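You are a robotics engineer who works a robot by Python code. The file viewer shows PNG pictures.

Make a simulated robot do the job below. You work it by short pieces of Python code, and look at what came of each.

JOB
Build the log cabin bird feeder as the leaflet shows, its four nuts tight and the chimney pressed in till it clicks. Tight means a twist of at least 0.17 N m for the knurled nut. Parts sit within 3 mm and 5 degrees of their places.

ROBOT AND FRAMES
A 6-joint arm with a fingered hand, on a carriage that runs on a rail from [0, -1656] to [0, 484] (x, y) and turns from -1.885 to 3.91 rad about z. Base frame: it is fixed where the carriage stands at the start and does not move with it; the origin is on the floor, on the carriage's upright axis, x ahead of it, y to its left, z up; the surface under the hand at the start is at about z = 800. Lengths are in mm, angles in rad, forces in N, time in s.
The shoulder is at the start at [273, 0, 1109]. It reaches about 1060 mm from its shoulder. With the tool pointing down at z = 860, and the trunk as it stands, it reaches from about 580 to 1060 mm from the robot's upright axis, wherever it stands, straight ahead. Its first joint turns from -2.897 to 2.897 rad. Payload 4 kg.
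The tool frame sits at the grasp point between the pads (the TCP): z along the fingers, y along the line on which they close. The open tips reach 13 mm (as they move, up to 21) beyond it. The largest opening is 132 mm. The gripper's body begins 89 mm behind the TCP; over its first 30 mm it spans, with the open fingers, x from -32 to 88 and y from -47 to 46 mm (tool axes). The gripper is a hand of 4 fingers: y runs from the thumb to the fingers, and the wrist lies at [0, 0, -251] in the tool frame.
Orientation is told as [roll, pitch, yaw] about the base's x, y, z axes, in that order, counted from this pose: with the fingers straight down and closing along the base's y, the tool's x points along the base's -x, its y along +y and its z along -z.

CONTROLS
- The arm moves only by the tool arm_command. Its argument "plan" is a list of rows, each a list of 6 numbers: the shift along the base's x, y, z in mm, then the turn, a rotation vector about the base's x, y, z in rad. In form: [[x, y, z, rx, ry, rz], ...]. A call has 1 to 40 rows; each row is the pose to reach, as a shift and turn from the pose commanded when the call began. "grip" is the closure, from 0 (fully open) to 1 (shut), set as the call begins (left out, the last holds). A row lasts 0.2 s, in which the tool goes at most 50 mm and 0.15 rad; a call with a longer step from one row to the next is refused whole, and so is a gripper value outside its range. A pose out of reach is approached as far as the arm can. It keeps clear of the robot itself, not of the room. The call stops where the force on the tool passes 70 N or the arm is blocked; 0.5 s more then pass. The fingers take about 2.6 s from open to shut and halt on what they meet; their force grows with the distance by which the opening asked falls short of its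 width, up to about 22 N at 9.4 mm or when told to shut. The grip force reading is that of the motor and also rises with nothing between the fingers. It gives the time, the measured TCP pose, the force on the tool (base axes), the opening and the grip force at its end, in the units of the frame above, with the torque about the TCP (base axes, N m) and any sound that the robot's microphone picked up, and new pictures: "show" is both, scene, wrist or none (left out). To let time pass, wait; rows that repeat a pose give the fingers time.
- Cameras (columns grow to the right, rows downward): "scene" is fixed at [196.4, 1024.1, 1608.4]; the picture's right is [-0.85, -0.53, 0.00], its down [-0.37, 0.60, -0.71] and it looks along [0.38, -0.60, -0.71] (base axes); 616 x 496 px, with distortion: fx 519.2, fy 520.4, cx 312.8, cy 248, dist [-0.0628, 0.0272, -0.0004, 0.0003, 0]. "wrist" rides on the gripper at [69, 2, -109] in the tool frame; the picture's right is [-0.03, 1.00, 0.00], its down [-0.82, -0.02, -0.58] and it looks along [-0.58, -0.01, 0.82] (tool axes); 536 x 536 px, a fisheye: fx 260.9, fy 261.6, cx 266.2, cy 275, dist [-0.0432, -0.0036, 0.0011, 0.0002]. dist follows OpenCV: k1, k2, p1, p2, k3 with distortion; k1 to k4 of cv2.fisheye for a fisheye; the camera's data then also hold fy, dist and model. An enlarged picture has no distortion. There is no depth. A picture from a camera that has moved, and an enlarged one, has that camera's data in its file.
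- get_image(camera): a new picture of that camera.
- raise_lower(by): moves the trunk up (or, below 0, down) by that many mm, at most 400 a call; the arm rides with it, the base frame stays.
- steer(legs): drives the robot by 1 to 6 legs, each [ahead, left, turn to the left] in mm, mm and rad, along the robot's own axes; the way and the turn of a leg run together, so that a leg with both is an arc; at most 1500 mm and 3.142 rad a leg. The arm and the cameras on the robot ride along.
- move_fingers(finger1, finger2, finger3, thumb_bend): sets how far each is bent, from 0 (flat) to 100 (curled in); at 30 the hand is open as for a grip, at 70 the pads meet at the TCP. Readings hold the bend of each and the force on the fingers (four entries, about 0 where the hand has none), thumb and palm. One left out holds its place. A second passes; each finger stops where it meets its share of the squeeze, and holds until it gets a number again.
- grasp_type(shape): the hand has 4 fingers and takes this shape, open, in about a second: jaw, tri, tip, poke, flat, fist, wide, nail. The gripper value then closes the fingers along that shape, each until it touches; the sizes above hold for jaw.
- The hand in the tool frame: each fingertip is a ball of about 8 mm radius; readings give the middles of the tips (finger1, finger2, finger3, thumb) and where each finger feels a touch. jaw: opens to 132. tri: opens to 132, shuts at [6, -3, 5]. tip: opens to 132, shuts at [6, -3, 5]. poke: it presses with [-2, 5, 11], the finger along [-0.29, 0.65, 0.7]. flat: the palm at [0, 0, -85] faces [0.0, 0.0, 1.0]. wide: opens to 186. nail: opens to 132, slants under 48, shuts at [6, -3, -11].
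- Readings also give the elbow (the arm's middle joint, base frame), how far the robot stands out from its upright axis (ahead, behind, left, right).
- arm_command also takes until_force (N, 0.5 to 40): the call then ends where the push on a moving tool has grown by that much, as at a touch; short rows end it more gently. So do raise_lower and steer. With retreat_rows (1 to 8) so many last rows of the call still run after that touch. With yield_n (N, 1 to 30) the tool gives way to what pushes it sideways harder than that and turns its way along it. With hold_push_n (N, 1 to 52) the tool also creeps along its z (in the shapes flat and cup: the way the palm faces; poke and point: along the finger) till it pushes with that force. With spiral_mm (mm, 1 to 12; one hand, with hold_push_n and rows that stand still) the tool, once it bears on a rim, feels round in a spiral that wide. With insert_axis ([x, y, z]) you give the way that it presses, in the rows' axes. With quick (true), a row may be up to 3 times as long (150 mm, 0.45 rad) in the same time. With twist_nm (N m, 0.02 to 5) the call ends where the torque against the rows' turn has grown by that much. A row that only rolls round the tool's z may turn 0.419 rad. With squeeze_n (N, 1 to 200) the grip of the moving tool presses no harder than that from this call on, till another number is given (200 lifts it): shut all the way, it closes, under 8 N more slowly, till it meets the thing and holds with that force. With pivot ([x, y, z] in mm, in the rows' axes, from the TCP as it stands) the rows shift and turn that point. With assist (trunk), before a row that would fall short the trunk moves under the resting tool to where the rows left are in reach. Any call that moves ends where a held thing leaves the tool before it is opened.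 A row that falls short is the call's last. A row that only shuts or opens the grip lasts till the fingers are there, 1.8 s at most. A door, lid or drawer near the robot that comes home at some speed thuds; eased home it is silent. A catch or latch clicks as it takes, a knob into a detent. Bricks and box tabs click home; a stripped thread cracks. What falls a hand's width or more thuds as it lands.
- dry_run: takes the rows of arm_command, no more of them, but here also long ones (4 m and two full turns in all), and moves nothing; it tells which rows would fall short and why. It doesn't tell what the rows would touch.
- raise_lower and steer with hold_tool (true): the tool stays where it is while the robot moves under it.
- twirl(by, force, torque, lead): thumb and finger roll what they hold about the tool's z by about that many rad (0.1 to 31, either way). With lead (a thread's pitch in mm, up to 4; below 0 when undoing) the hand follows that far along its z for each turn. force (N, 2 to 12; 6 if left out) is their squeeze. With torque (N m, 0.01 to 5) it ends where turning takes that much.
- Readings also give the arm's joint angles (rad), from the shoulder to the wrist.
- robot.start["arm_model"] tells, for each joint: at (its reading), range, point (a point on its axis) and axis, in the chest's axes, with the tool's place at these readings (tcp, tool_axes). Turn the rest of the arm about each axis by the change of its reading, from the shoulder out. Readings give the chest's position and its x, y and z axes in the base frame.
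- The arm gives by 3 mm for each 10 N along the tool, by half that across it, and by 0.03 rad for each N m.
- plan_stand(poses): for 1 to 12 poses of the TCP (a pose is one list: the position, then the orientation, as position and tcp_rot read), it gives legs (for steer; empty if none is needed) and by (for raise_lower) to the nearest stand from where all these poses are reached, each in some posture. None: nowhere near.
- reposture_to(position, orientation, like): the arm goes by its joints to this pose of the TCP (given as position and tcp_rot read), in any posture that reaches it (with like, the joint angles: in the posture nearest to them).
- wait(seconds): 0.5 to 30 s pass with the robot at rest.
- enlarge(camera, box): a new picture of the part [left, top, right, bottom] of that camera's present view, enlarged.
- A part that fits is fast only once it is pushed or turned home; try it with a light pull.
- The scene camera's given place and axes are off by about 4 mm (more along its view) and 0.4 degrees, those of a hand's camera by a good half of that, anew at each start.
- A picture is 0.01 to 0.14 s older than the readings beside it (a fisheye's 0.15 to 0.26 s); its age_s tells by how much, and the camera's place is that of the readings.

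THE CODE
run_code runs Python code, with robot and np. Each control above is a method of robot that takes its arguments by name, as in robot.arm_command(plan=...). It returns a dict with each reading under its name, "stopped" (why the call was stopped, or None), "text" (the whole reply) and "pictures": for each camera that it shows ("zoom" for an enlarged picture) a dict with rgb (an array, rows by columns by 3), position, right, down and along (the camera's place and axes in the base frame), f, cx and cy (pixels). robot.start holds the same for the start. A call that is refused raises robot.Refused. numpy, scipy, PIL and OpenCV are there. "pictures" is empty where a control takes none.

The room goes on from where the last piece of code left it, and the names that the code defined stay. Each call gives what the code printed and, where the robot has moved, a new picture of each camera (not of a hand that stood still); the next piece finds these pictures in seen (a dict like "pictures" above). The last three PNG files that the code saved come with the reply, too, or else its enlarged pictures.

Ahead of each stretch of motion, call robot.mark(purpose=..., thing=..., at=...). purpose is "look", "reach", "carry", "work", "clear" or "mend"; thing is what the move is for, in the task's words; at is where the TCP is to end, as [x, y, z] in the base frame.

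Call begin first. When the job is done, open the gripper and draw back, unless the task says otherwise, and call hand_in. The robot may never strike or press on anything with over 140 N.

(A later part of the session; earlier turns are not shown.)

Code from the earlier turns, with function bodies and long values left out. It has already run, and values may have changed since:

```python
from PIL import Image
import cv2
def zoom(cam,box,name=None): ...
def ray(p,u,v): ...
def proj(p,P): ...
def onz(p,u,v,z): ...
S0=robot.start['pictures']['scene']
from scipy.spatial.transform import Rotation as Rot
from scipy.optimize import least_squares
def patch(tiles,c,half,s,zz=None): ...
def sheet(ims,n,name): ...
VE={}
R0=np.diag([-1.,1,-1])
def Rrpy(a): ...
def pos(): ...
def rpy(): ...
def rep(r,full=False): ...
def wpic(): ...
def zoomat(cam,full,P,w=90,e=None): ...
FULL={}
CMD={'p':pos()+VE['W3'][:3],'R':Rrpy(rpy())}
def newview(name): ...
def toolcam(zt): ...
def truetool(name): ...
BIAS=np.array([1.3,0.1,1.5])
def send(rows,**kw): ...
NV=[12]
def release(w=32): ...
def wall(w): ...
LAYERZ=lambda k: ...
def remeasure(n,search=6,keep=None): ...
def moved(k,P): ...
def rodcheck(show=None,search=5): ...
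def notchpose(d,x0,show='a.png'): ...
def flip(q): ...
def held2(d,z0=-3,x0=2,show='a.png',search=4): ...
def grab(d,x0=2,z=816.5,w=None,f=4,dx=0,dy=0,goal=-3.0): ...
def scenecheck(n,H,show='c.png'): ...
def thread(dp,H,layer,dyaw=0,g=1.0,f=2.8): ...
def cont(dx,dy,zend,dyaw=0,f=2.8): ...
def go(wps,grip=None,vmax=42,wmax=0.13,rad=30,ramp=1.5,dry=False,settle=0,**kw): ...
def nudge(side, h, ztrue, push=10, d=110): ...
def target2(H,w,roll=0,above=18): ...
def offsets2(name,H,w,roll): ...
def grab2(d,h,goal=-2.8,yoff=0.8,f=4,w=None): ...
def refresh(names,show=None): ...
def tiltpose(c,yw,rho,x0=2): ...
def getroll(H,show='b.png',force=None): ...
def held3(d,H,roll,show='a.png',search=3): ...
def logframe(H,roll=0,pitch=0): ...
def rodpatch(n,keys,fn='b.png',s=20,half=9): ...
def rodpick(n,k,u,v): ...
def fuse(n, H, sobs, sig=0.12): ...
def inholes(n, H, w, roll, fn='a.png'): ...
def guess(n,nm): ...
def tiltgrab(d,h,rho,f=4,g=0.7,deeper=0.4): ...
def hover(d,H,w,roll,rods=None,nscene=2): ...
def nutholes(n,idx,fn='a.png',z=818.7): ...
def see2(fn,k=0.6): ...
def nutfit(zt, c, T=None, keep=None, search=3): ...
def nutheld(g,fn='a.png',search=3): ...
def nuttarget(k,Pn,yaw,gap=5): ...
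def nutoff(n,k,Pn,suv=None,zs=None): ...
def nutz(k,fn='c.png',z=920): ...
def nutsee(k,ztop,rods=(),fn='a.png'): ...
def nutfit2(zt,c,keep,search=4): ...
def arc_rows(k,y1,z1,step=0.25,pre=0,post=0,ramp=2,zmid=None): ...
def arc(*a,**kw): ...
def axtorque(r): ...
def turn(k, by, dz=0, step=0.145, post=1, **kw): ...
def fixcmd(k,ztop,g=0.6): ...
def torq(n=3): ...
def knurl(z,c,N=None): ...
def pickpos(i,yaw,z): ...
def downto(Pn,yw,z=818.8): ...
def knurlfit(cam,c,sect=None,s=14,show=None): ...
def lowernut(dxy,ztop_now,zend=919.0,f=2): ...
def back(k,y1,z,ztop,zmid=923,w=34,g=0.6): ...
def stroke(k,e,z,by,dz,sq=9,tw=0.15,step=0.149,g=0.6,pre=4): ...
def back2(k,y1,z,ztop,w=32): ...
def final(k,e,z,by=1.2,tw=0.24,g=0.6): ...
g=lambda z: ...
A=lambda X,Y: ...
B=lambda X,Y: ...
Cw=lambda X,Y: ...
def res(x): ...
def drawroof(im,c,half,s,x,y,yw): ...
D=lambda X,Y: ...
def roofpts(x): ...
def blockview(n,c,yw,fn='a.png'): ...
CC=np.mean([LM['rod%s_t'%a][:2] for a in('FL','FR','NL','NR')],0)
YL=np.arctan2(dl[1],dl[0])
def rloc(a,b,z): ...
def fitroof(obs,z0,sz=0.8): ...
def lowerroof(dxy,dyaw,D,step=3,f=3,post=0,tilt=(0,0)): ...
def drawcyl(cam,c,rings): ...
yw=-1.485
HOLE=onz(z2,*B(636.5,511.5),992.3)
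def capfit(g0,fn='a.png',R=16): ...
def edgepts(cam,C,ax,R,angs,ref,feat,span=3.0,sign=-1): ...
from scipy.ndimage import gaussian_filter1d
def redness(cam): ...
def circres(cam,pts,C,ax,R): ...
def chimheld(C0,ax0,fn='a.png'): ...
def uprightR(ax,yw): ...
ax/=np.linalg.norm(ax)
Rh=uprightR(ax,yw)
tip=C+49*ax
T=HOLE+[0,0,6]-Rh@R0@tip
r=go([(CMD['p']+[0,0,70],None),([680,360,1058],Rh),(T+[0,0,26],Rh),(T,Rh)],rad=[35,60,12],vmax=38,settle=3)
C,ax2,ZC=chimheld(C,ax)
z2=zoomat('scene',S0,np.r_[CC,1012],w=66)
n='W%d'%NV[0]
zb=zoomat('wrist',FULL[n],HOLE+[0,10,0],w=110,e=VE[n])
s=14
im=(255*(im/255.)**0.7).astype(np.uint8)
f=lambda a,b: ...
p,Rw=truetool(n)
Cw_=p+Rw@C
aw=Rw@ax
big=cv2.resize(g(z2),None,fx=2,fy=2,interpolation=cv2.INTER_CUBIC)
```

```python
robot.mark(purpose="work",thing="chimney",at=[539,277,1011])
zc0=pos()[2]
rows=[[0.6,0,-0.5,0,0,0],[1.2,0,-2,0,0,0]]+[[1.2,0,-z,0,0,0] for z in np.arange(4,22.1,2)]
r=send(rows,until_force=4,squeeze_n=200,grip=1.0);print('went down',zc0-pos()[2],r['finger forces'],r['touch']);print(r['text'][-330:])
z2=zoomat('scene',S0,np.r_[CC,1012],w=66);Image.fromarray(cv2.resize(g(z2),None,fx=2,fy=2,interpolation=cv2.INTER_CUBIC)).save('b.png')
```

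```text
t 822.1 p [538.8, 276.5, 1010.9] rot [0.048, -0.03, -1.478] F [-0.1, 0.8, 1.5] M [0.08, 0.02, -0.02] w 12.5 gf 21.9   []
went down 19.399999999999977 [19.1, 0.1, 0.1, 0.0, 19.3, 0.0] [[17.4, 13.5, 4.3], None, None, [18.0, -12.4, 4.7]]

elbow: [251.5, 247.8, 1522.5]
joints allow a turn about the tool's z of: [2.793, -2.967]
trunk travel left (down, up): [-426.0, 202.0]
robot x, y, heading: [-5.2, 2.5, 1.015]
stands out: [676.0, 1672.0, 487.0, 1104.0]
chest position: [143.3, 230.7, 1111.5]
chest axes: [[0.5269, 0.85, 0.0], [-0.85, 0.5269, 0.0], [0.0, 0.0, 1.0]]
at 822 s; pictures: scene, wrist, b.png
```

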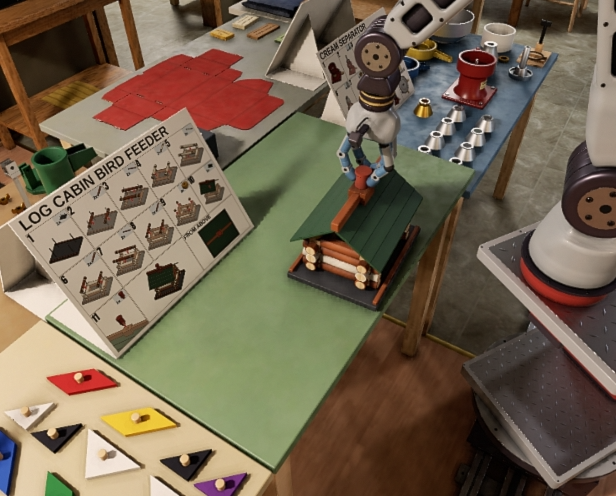

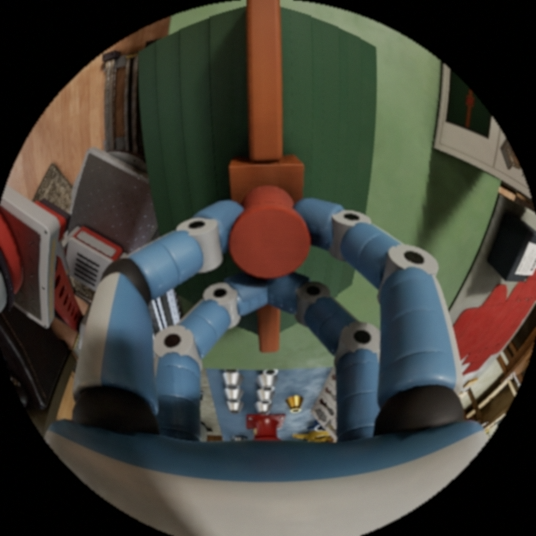

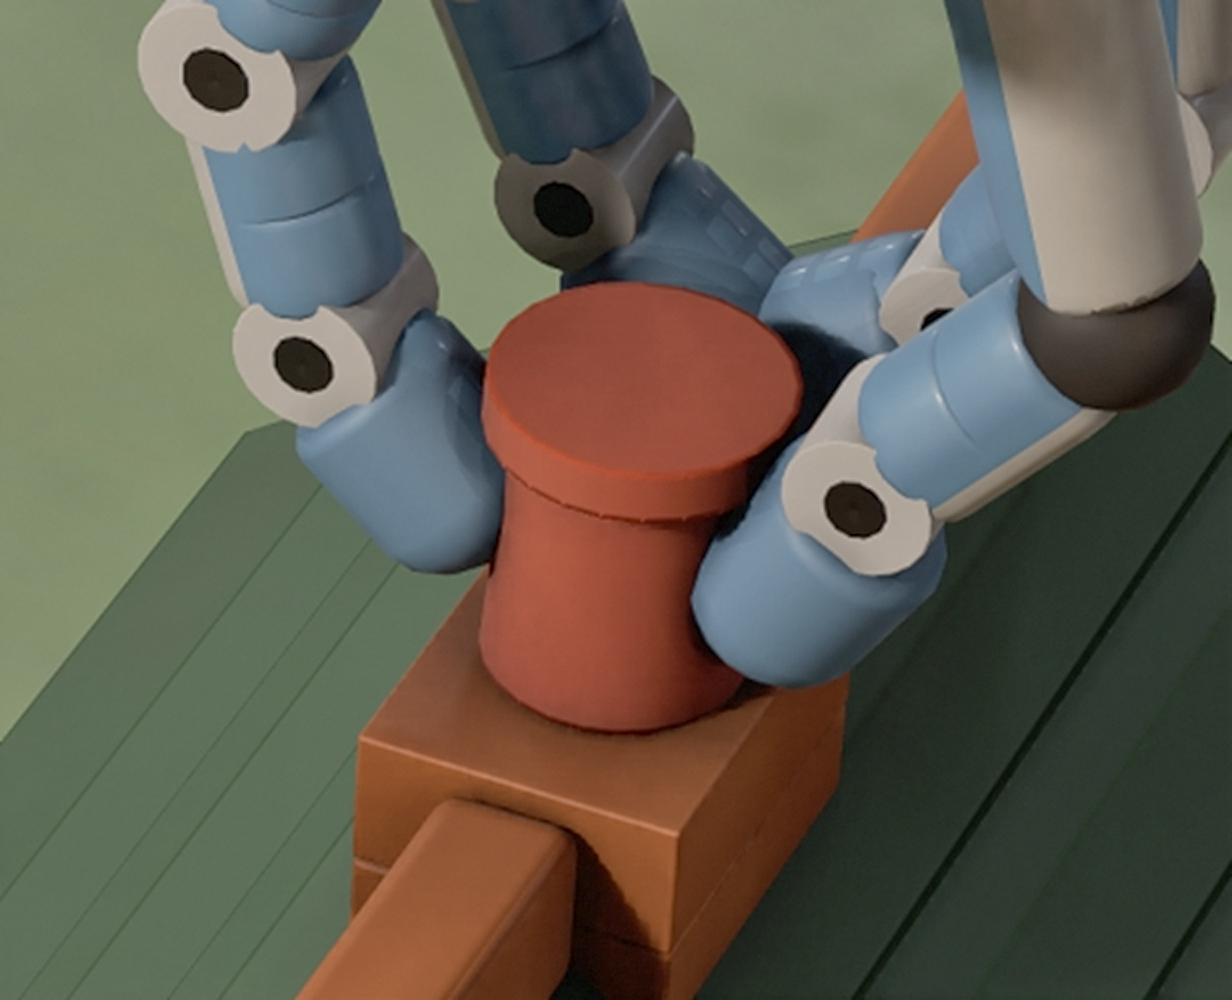

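```python
print([x for x in r if x not in ('pictures','text')]);print([l for l in r['text'].split('\n') if 'sound' in l or 'click' in l or 'heard' in l])
rows=[[0,0,-z,0,0,0] for z in np.arange(1,9.1,1)]
r=send(rows,until_force=20);print(r['text'])
z2=zoomat('scene',S0,np.r_[CC,1012],w=66);Image.fromarray(cv2.resize(g(z2),None,fx=2,fy=2,interpolation=cv2.INTER_CUBIC)).save('b.png')
```

```text
['stopped', 'time', 'position', 'tcp_rot', 'wrist_force', 'moment', 'grip_width', 'grip_force', 'shape', 'bend', 'finger forces', 'fingertips', 'touch', 'joint angles', 'elbow', "joints allow a turn about the tool's z of", 'trunk travel left (down, up)', 'robot x, y, heading', 'stands out', 'chest position', 'chest axes']
[]
t 824.2 p [538.6, 277.2, 1008.2] rot [0.05, -0.022, -1.478] F [-3.2, -0.8, 21.5] M [0.37, 0.07, 0.05] w 13.8 gf 21.5   [('heard', 'snap')]
   !! large meas-cmd [0.9 0.1 8.3] [ 0.007  -0.0004  0.0077]
time: 824.2
position: [538.6, 277.2, 1008.2]
tcp_rot: [0.05, -0.022, -1.478]
wrist_force: [-3.2, -0.8, 21.5]
moment: [0.37, 0.07, 0.05]
grip_width: 13.8
grip_force: 21.5
shape: jaw
bend: [65.0, 72.0, 72.0, 65.0]
finger forces: [23.2, 0.1, 0.1, 0.1, 26.1, 0.0]
fingertips: [[17.4, 17.6, 2.4], [-17.8, 4.1, 4.2], [-17.7, -3.9, 3.2], [17.6, -13.1, 4.2]]
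touch: [[18.3, 15.4, 2.8], -, -, [18.3, -11.4, 3.9]]
joint angles: [0.887, 0.175, 0.0, 2.269, -0.037, 0.649, 0.066]
elbow: [255.5, 249.0, 1519.3]
joints allow a turn about the tool's z of: [2.793, -2.967]
trunk travel left (down, up): [-426.0, 202.0]
robot x, y, heading: [-5.2, 2.5, 1.015]
stands out: [676.0, 1672.0, 487.0, 1104.0]
chest position: [142.9, 230.5, 1111.7]
chest axes: [[0.5269, 0.85, 0.0005], [-0.85, 0.5269, -0.0003], [-0.0005, -0.0003, 1.0]]
heard: snap
at 824 s; pictures: scene, wrist, b.png
```

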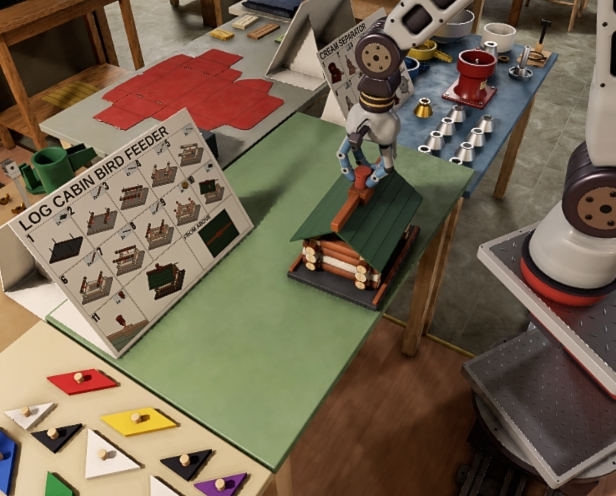

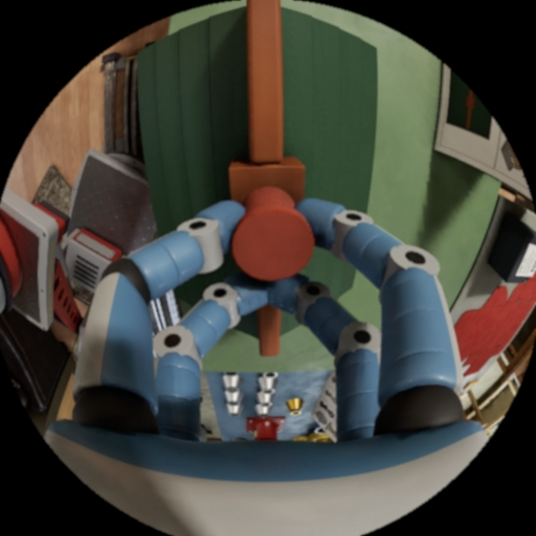

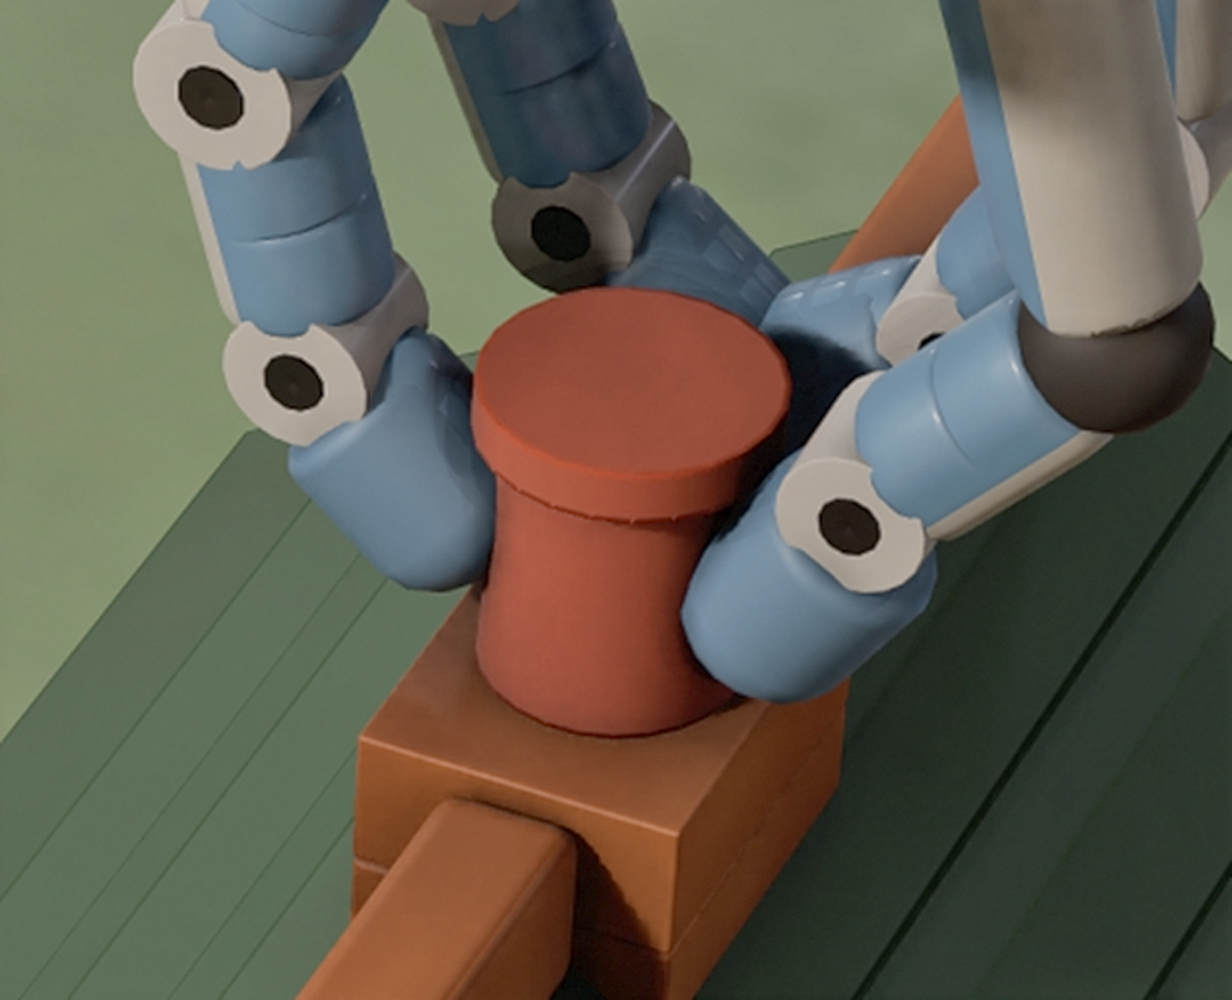

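```python
r=robot.arm_command(plan=[[0,0,2.5,0,0,0],[0,0,5.5,0,0,0],[0,0,7.3,0,0,0],[0,0,7.3,0,0,0],[0,0,7.3,0,0,0]]);rep(r);print(r.get('mean force'))
Fz=r.get('mean force',r['wrist_force'])[2];dz=float(np.clip((Fz+2.2)*0.36,0.3,3.0));print('pull by',dz)
r=robot.arm_command(plan=[[0,0,dz/2,0,0,0],[0,0,dz,0,0,0]]+[[0,0,dz,0,0,0]]*3);rep(r);print(r.get('mean force'),r.get('heard'))
z3=zoomat('scene',S0,np.r_[CC,1012],w=66);Image.fromarray(cv2.resize(g(z3),None,fx=2,fy=2,interpolation=cv2.INTER_CUBIC)).save('b.png')
```

```text
t 825.2 p [539.3, 277.6, 1009.4] rot [0.048, -0.026, -1.481] F [0.3, 0.5, 6.4] M [0.1, 0.08, -0.01] w 13.6 gf 22.3   []
[-0.34, 0.33, 6.07]
pull by 2.9772
t 826.3 p [539.1, 277.0, 1010.3] rot [0.046, -0.031, -1.475] F [0.2, 1.2, -2.2] M [-0.05, 0.05, 0.0] w 13.3 gf 21.7   []
[0.23, 0.4, -1.2] None
at 826 s; pictures: scene, wrist, b.png
```

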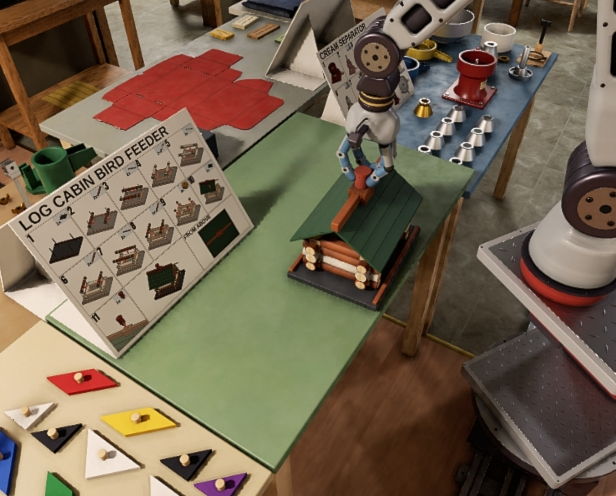

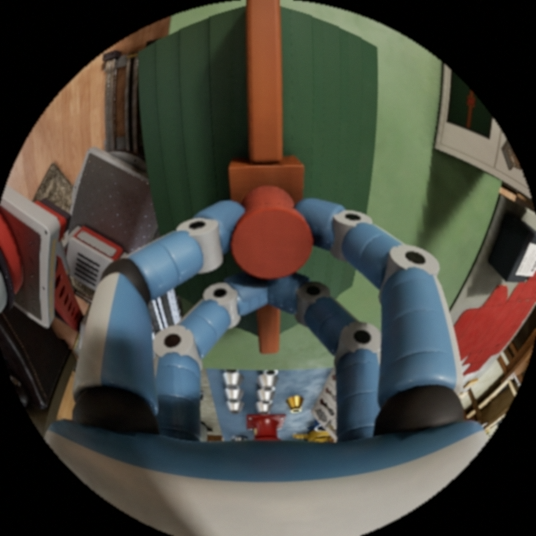

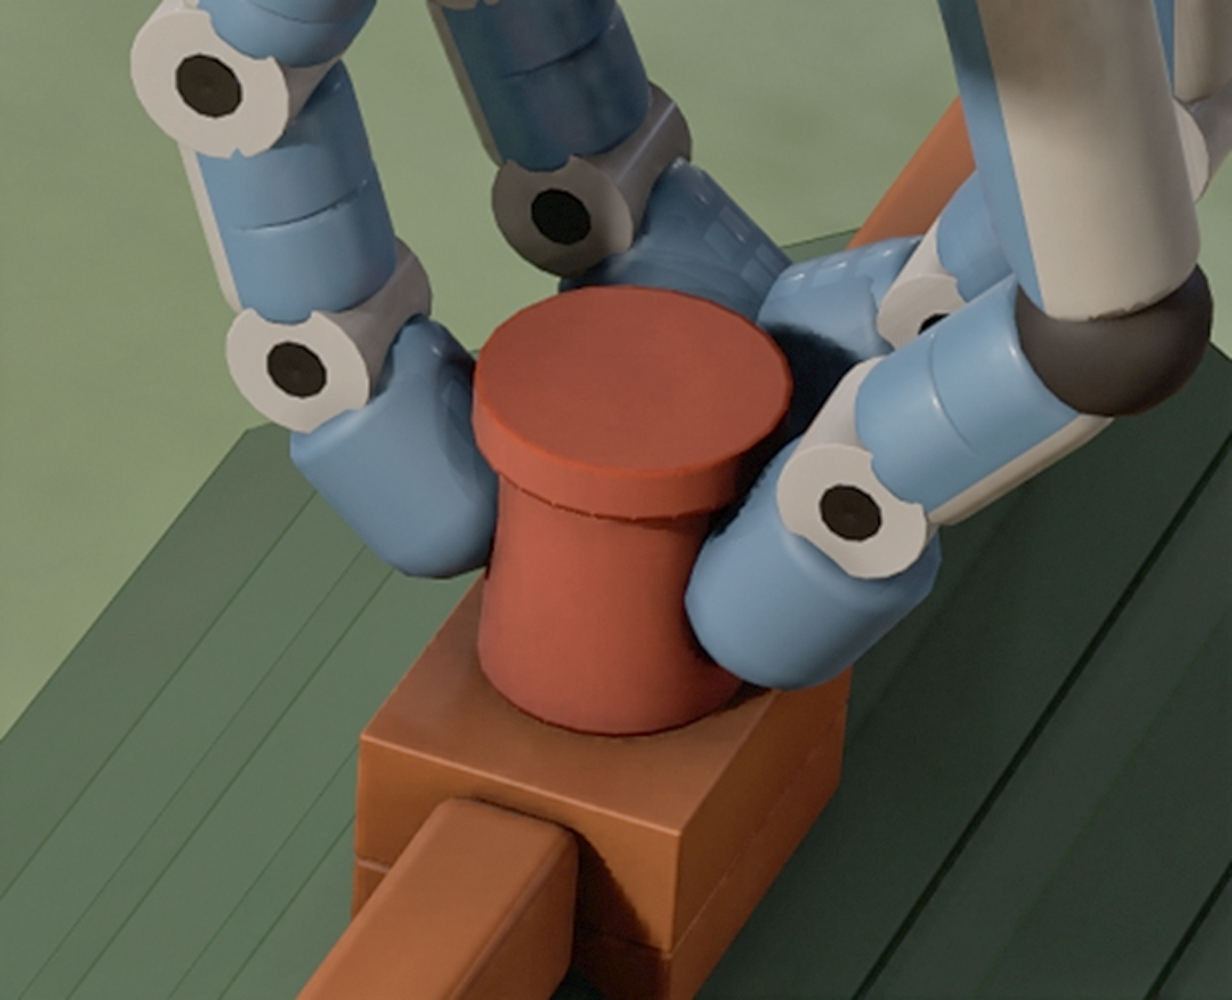

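```python
CMD['p']=pos()+BIAS;CMD['R']=Rrpy(rpy())
robot.mark(purpose="clear",thing="chimney",at=[560,215,1160])
release(48)
r=go([(CMD['p']+[0,0,65],None),([560,215,1160],yw)],grip=0.0,vmax=30,rad=25,settle=3);print(r.get('heard'),r['grip_width'])
ZS=zoomat('scene',S0,np.r_[CC,915],w=190);Image.fromarray(cv2.resize(g(ZS),None,fx=2,fy=2,interpolation=cv2.INTER_CUBIC)).save('a.png')
z2=zoomat('scene',S0,np.r_[CC,1005],w=56);Image.fromarray(cv2.resize(g(z2),None,fx=2,fy=2,interpolation=cv2.INTER_CUBIC)).save('b.png')
```

```text
t 828.3 p [539.2, 277.0, 1010.8] rot [0.048, -0.03, -1.477] F [0.4, 0.6, -0.3] M [0.02, -0.03, -0.01] w 48.1 gf 0.0   []
t 830.6 p [557.7, 215.9, 1160.6] rot [0.001, 0.002, -1.493] F [-0.2, -0.2, 0.4] M [0.03, 0.0, -0.01] w 130.7 gf 0.0   []
None 130.7
at 831 s; pictures: scene, wrist, a.png, b.png
```

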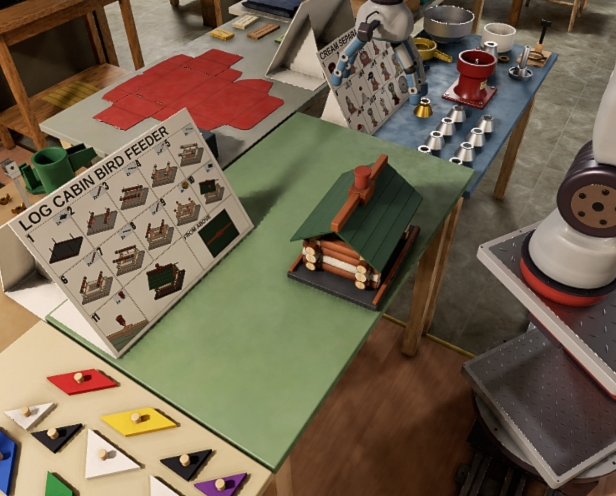

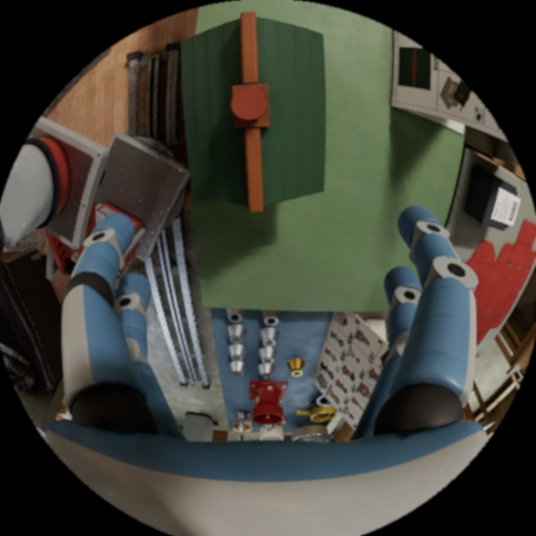

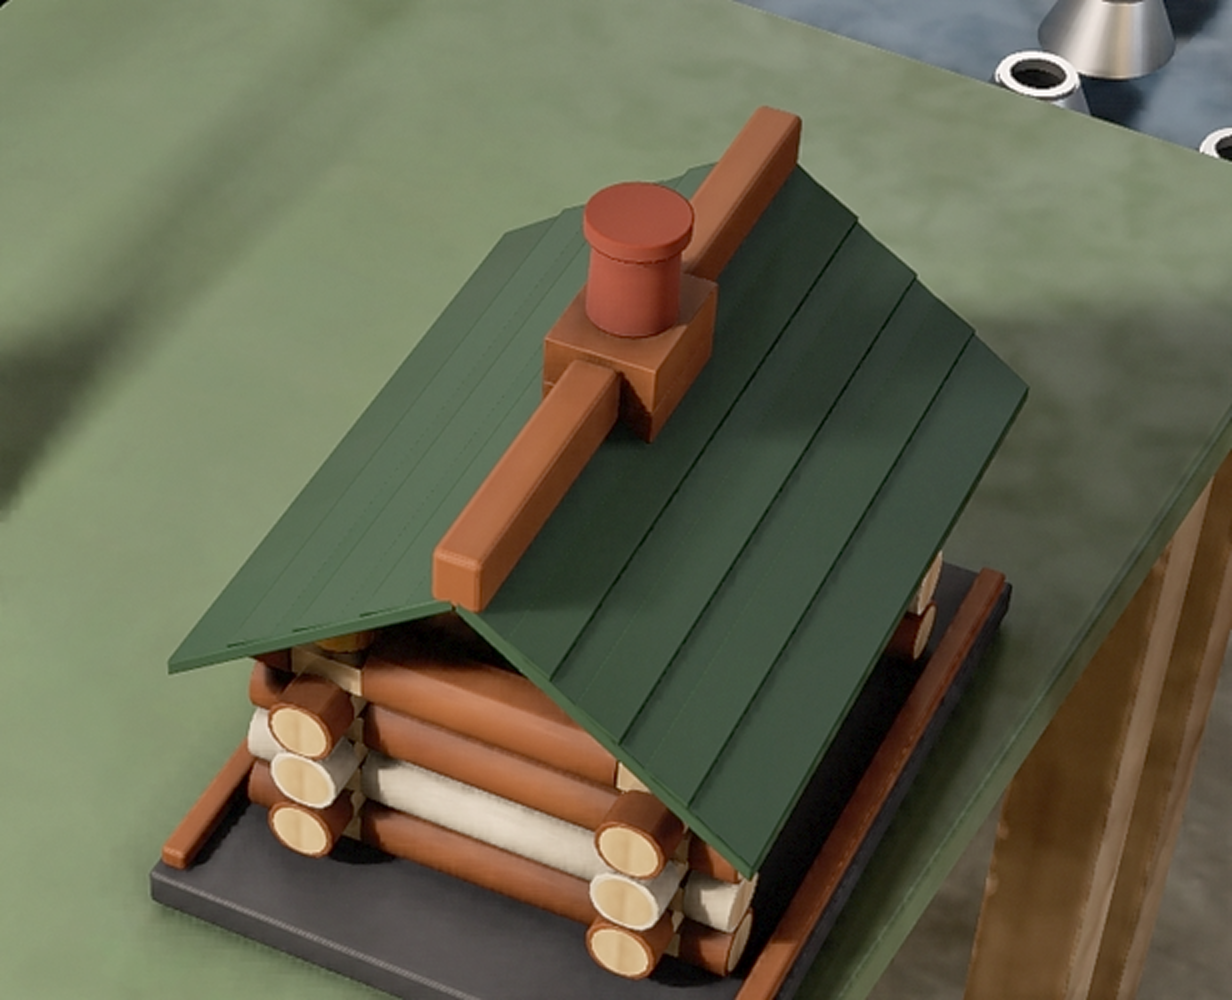

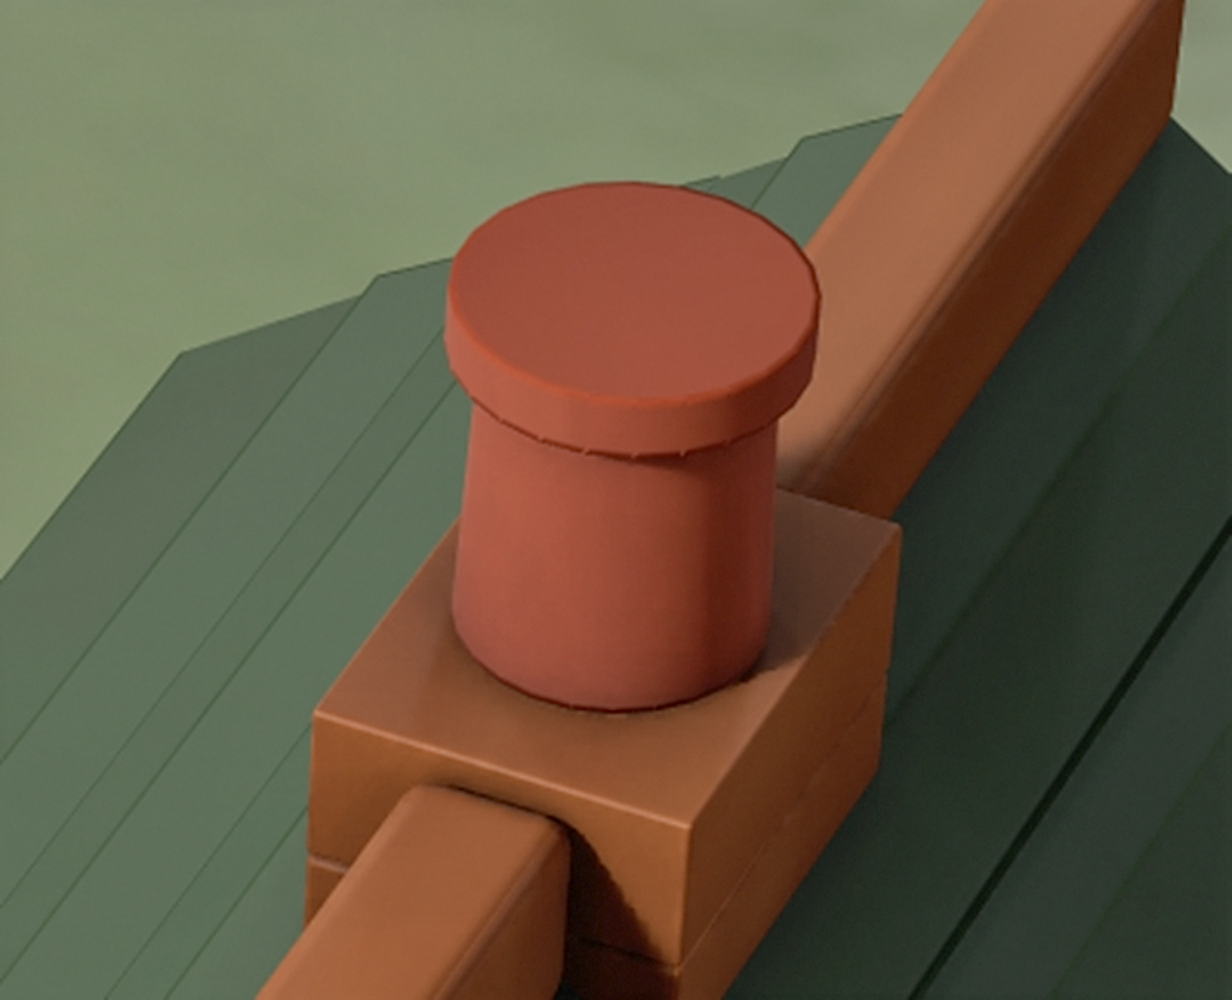

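```python
obs=[(ZS,B(168,661),'eNL_t',1.5),(ZS,B(168,673),'eNL_b',1.5),(ZS,B(751,880),'eNR_b',1.5),(ZS,B(1029,389),'eFR_t',1.5),(z2,B(314,712),'b1',.6),(z2,B(901,524),'b3',.6),(z2,B(689,827),'b4',.6)]
x=fitroof(obs,992.5)
print('chimney cap centre vs cabin centre',np.round(onz(z2,*B(635,292),x[2]+34)[:2]-CC,2))
now=robot.get_image(camera='scene')['pictures']['scene']['rgb'];st=robot.start['pictures']['scene']['rgb']
d=np.abs(cv2.GaussianBlur(now.astype(np.float32),(0,0),1)-cv2.GaussianBlur(st.astype(np.float32),(0,0),1)).max(-1)
sheet([st,now,np.dstack([np.clip(d*3,0,255).astype(np.uint8)]*3)],3,'a.png')
```

```text
roof-cabin [-0.09  0.15] z 992.47 rp [-0.0073  0.0037] dyaw 0.006 sd [0.366 0.681 0.627 0.003 0.003 0.002]
[ 0.3  0.7 -0.1 -0.3 -0.2  0.5 -0.  -0.1  0.6 -0.5 -0.4  0.7 -0.1 -0.8 -0. ]
chimney cap centre vs cabin centre [ 0.61 -1.03]
at 831 s; pictures: a.png
```

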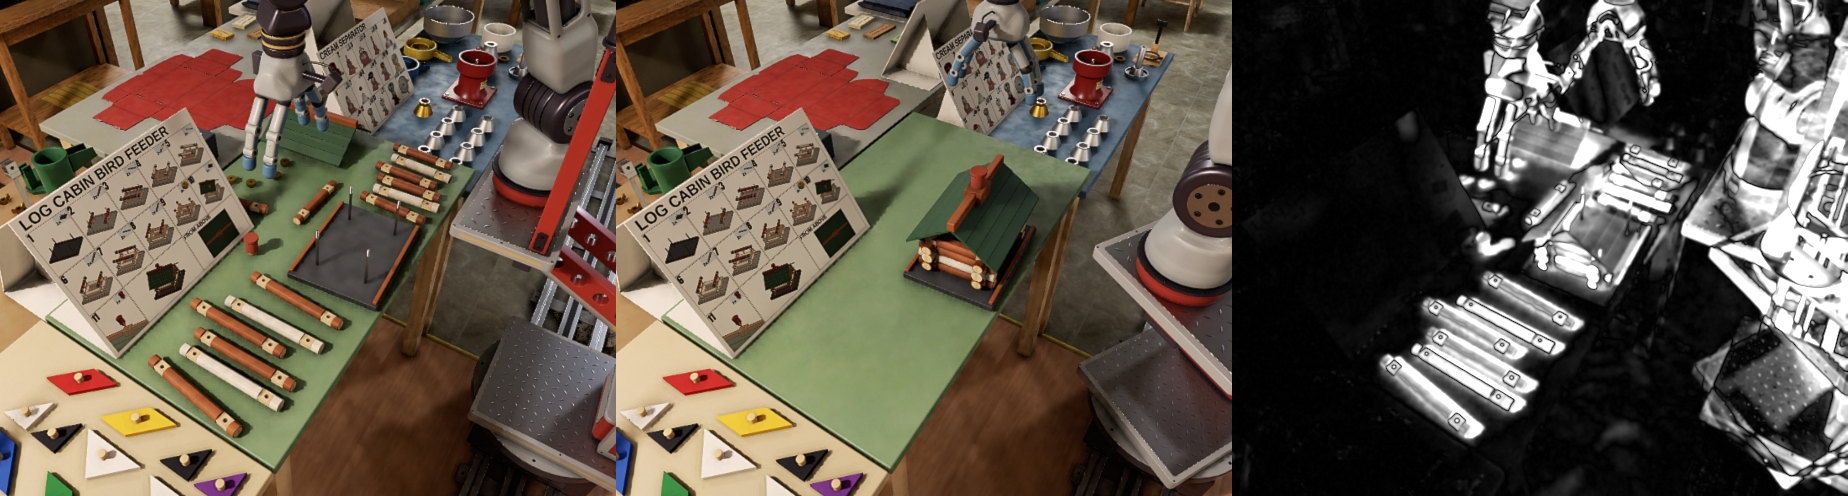

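Request:
hand_in()

```text
Handed in.
```

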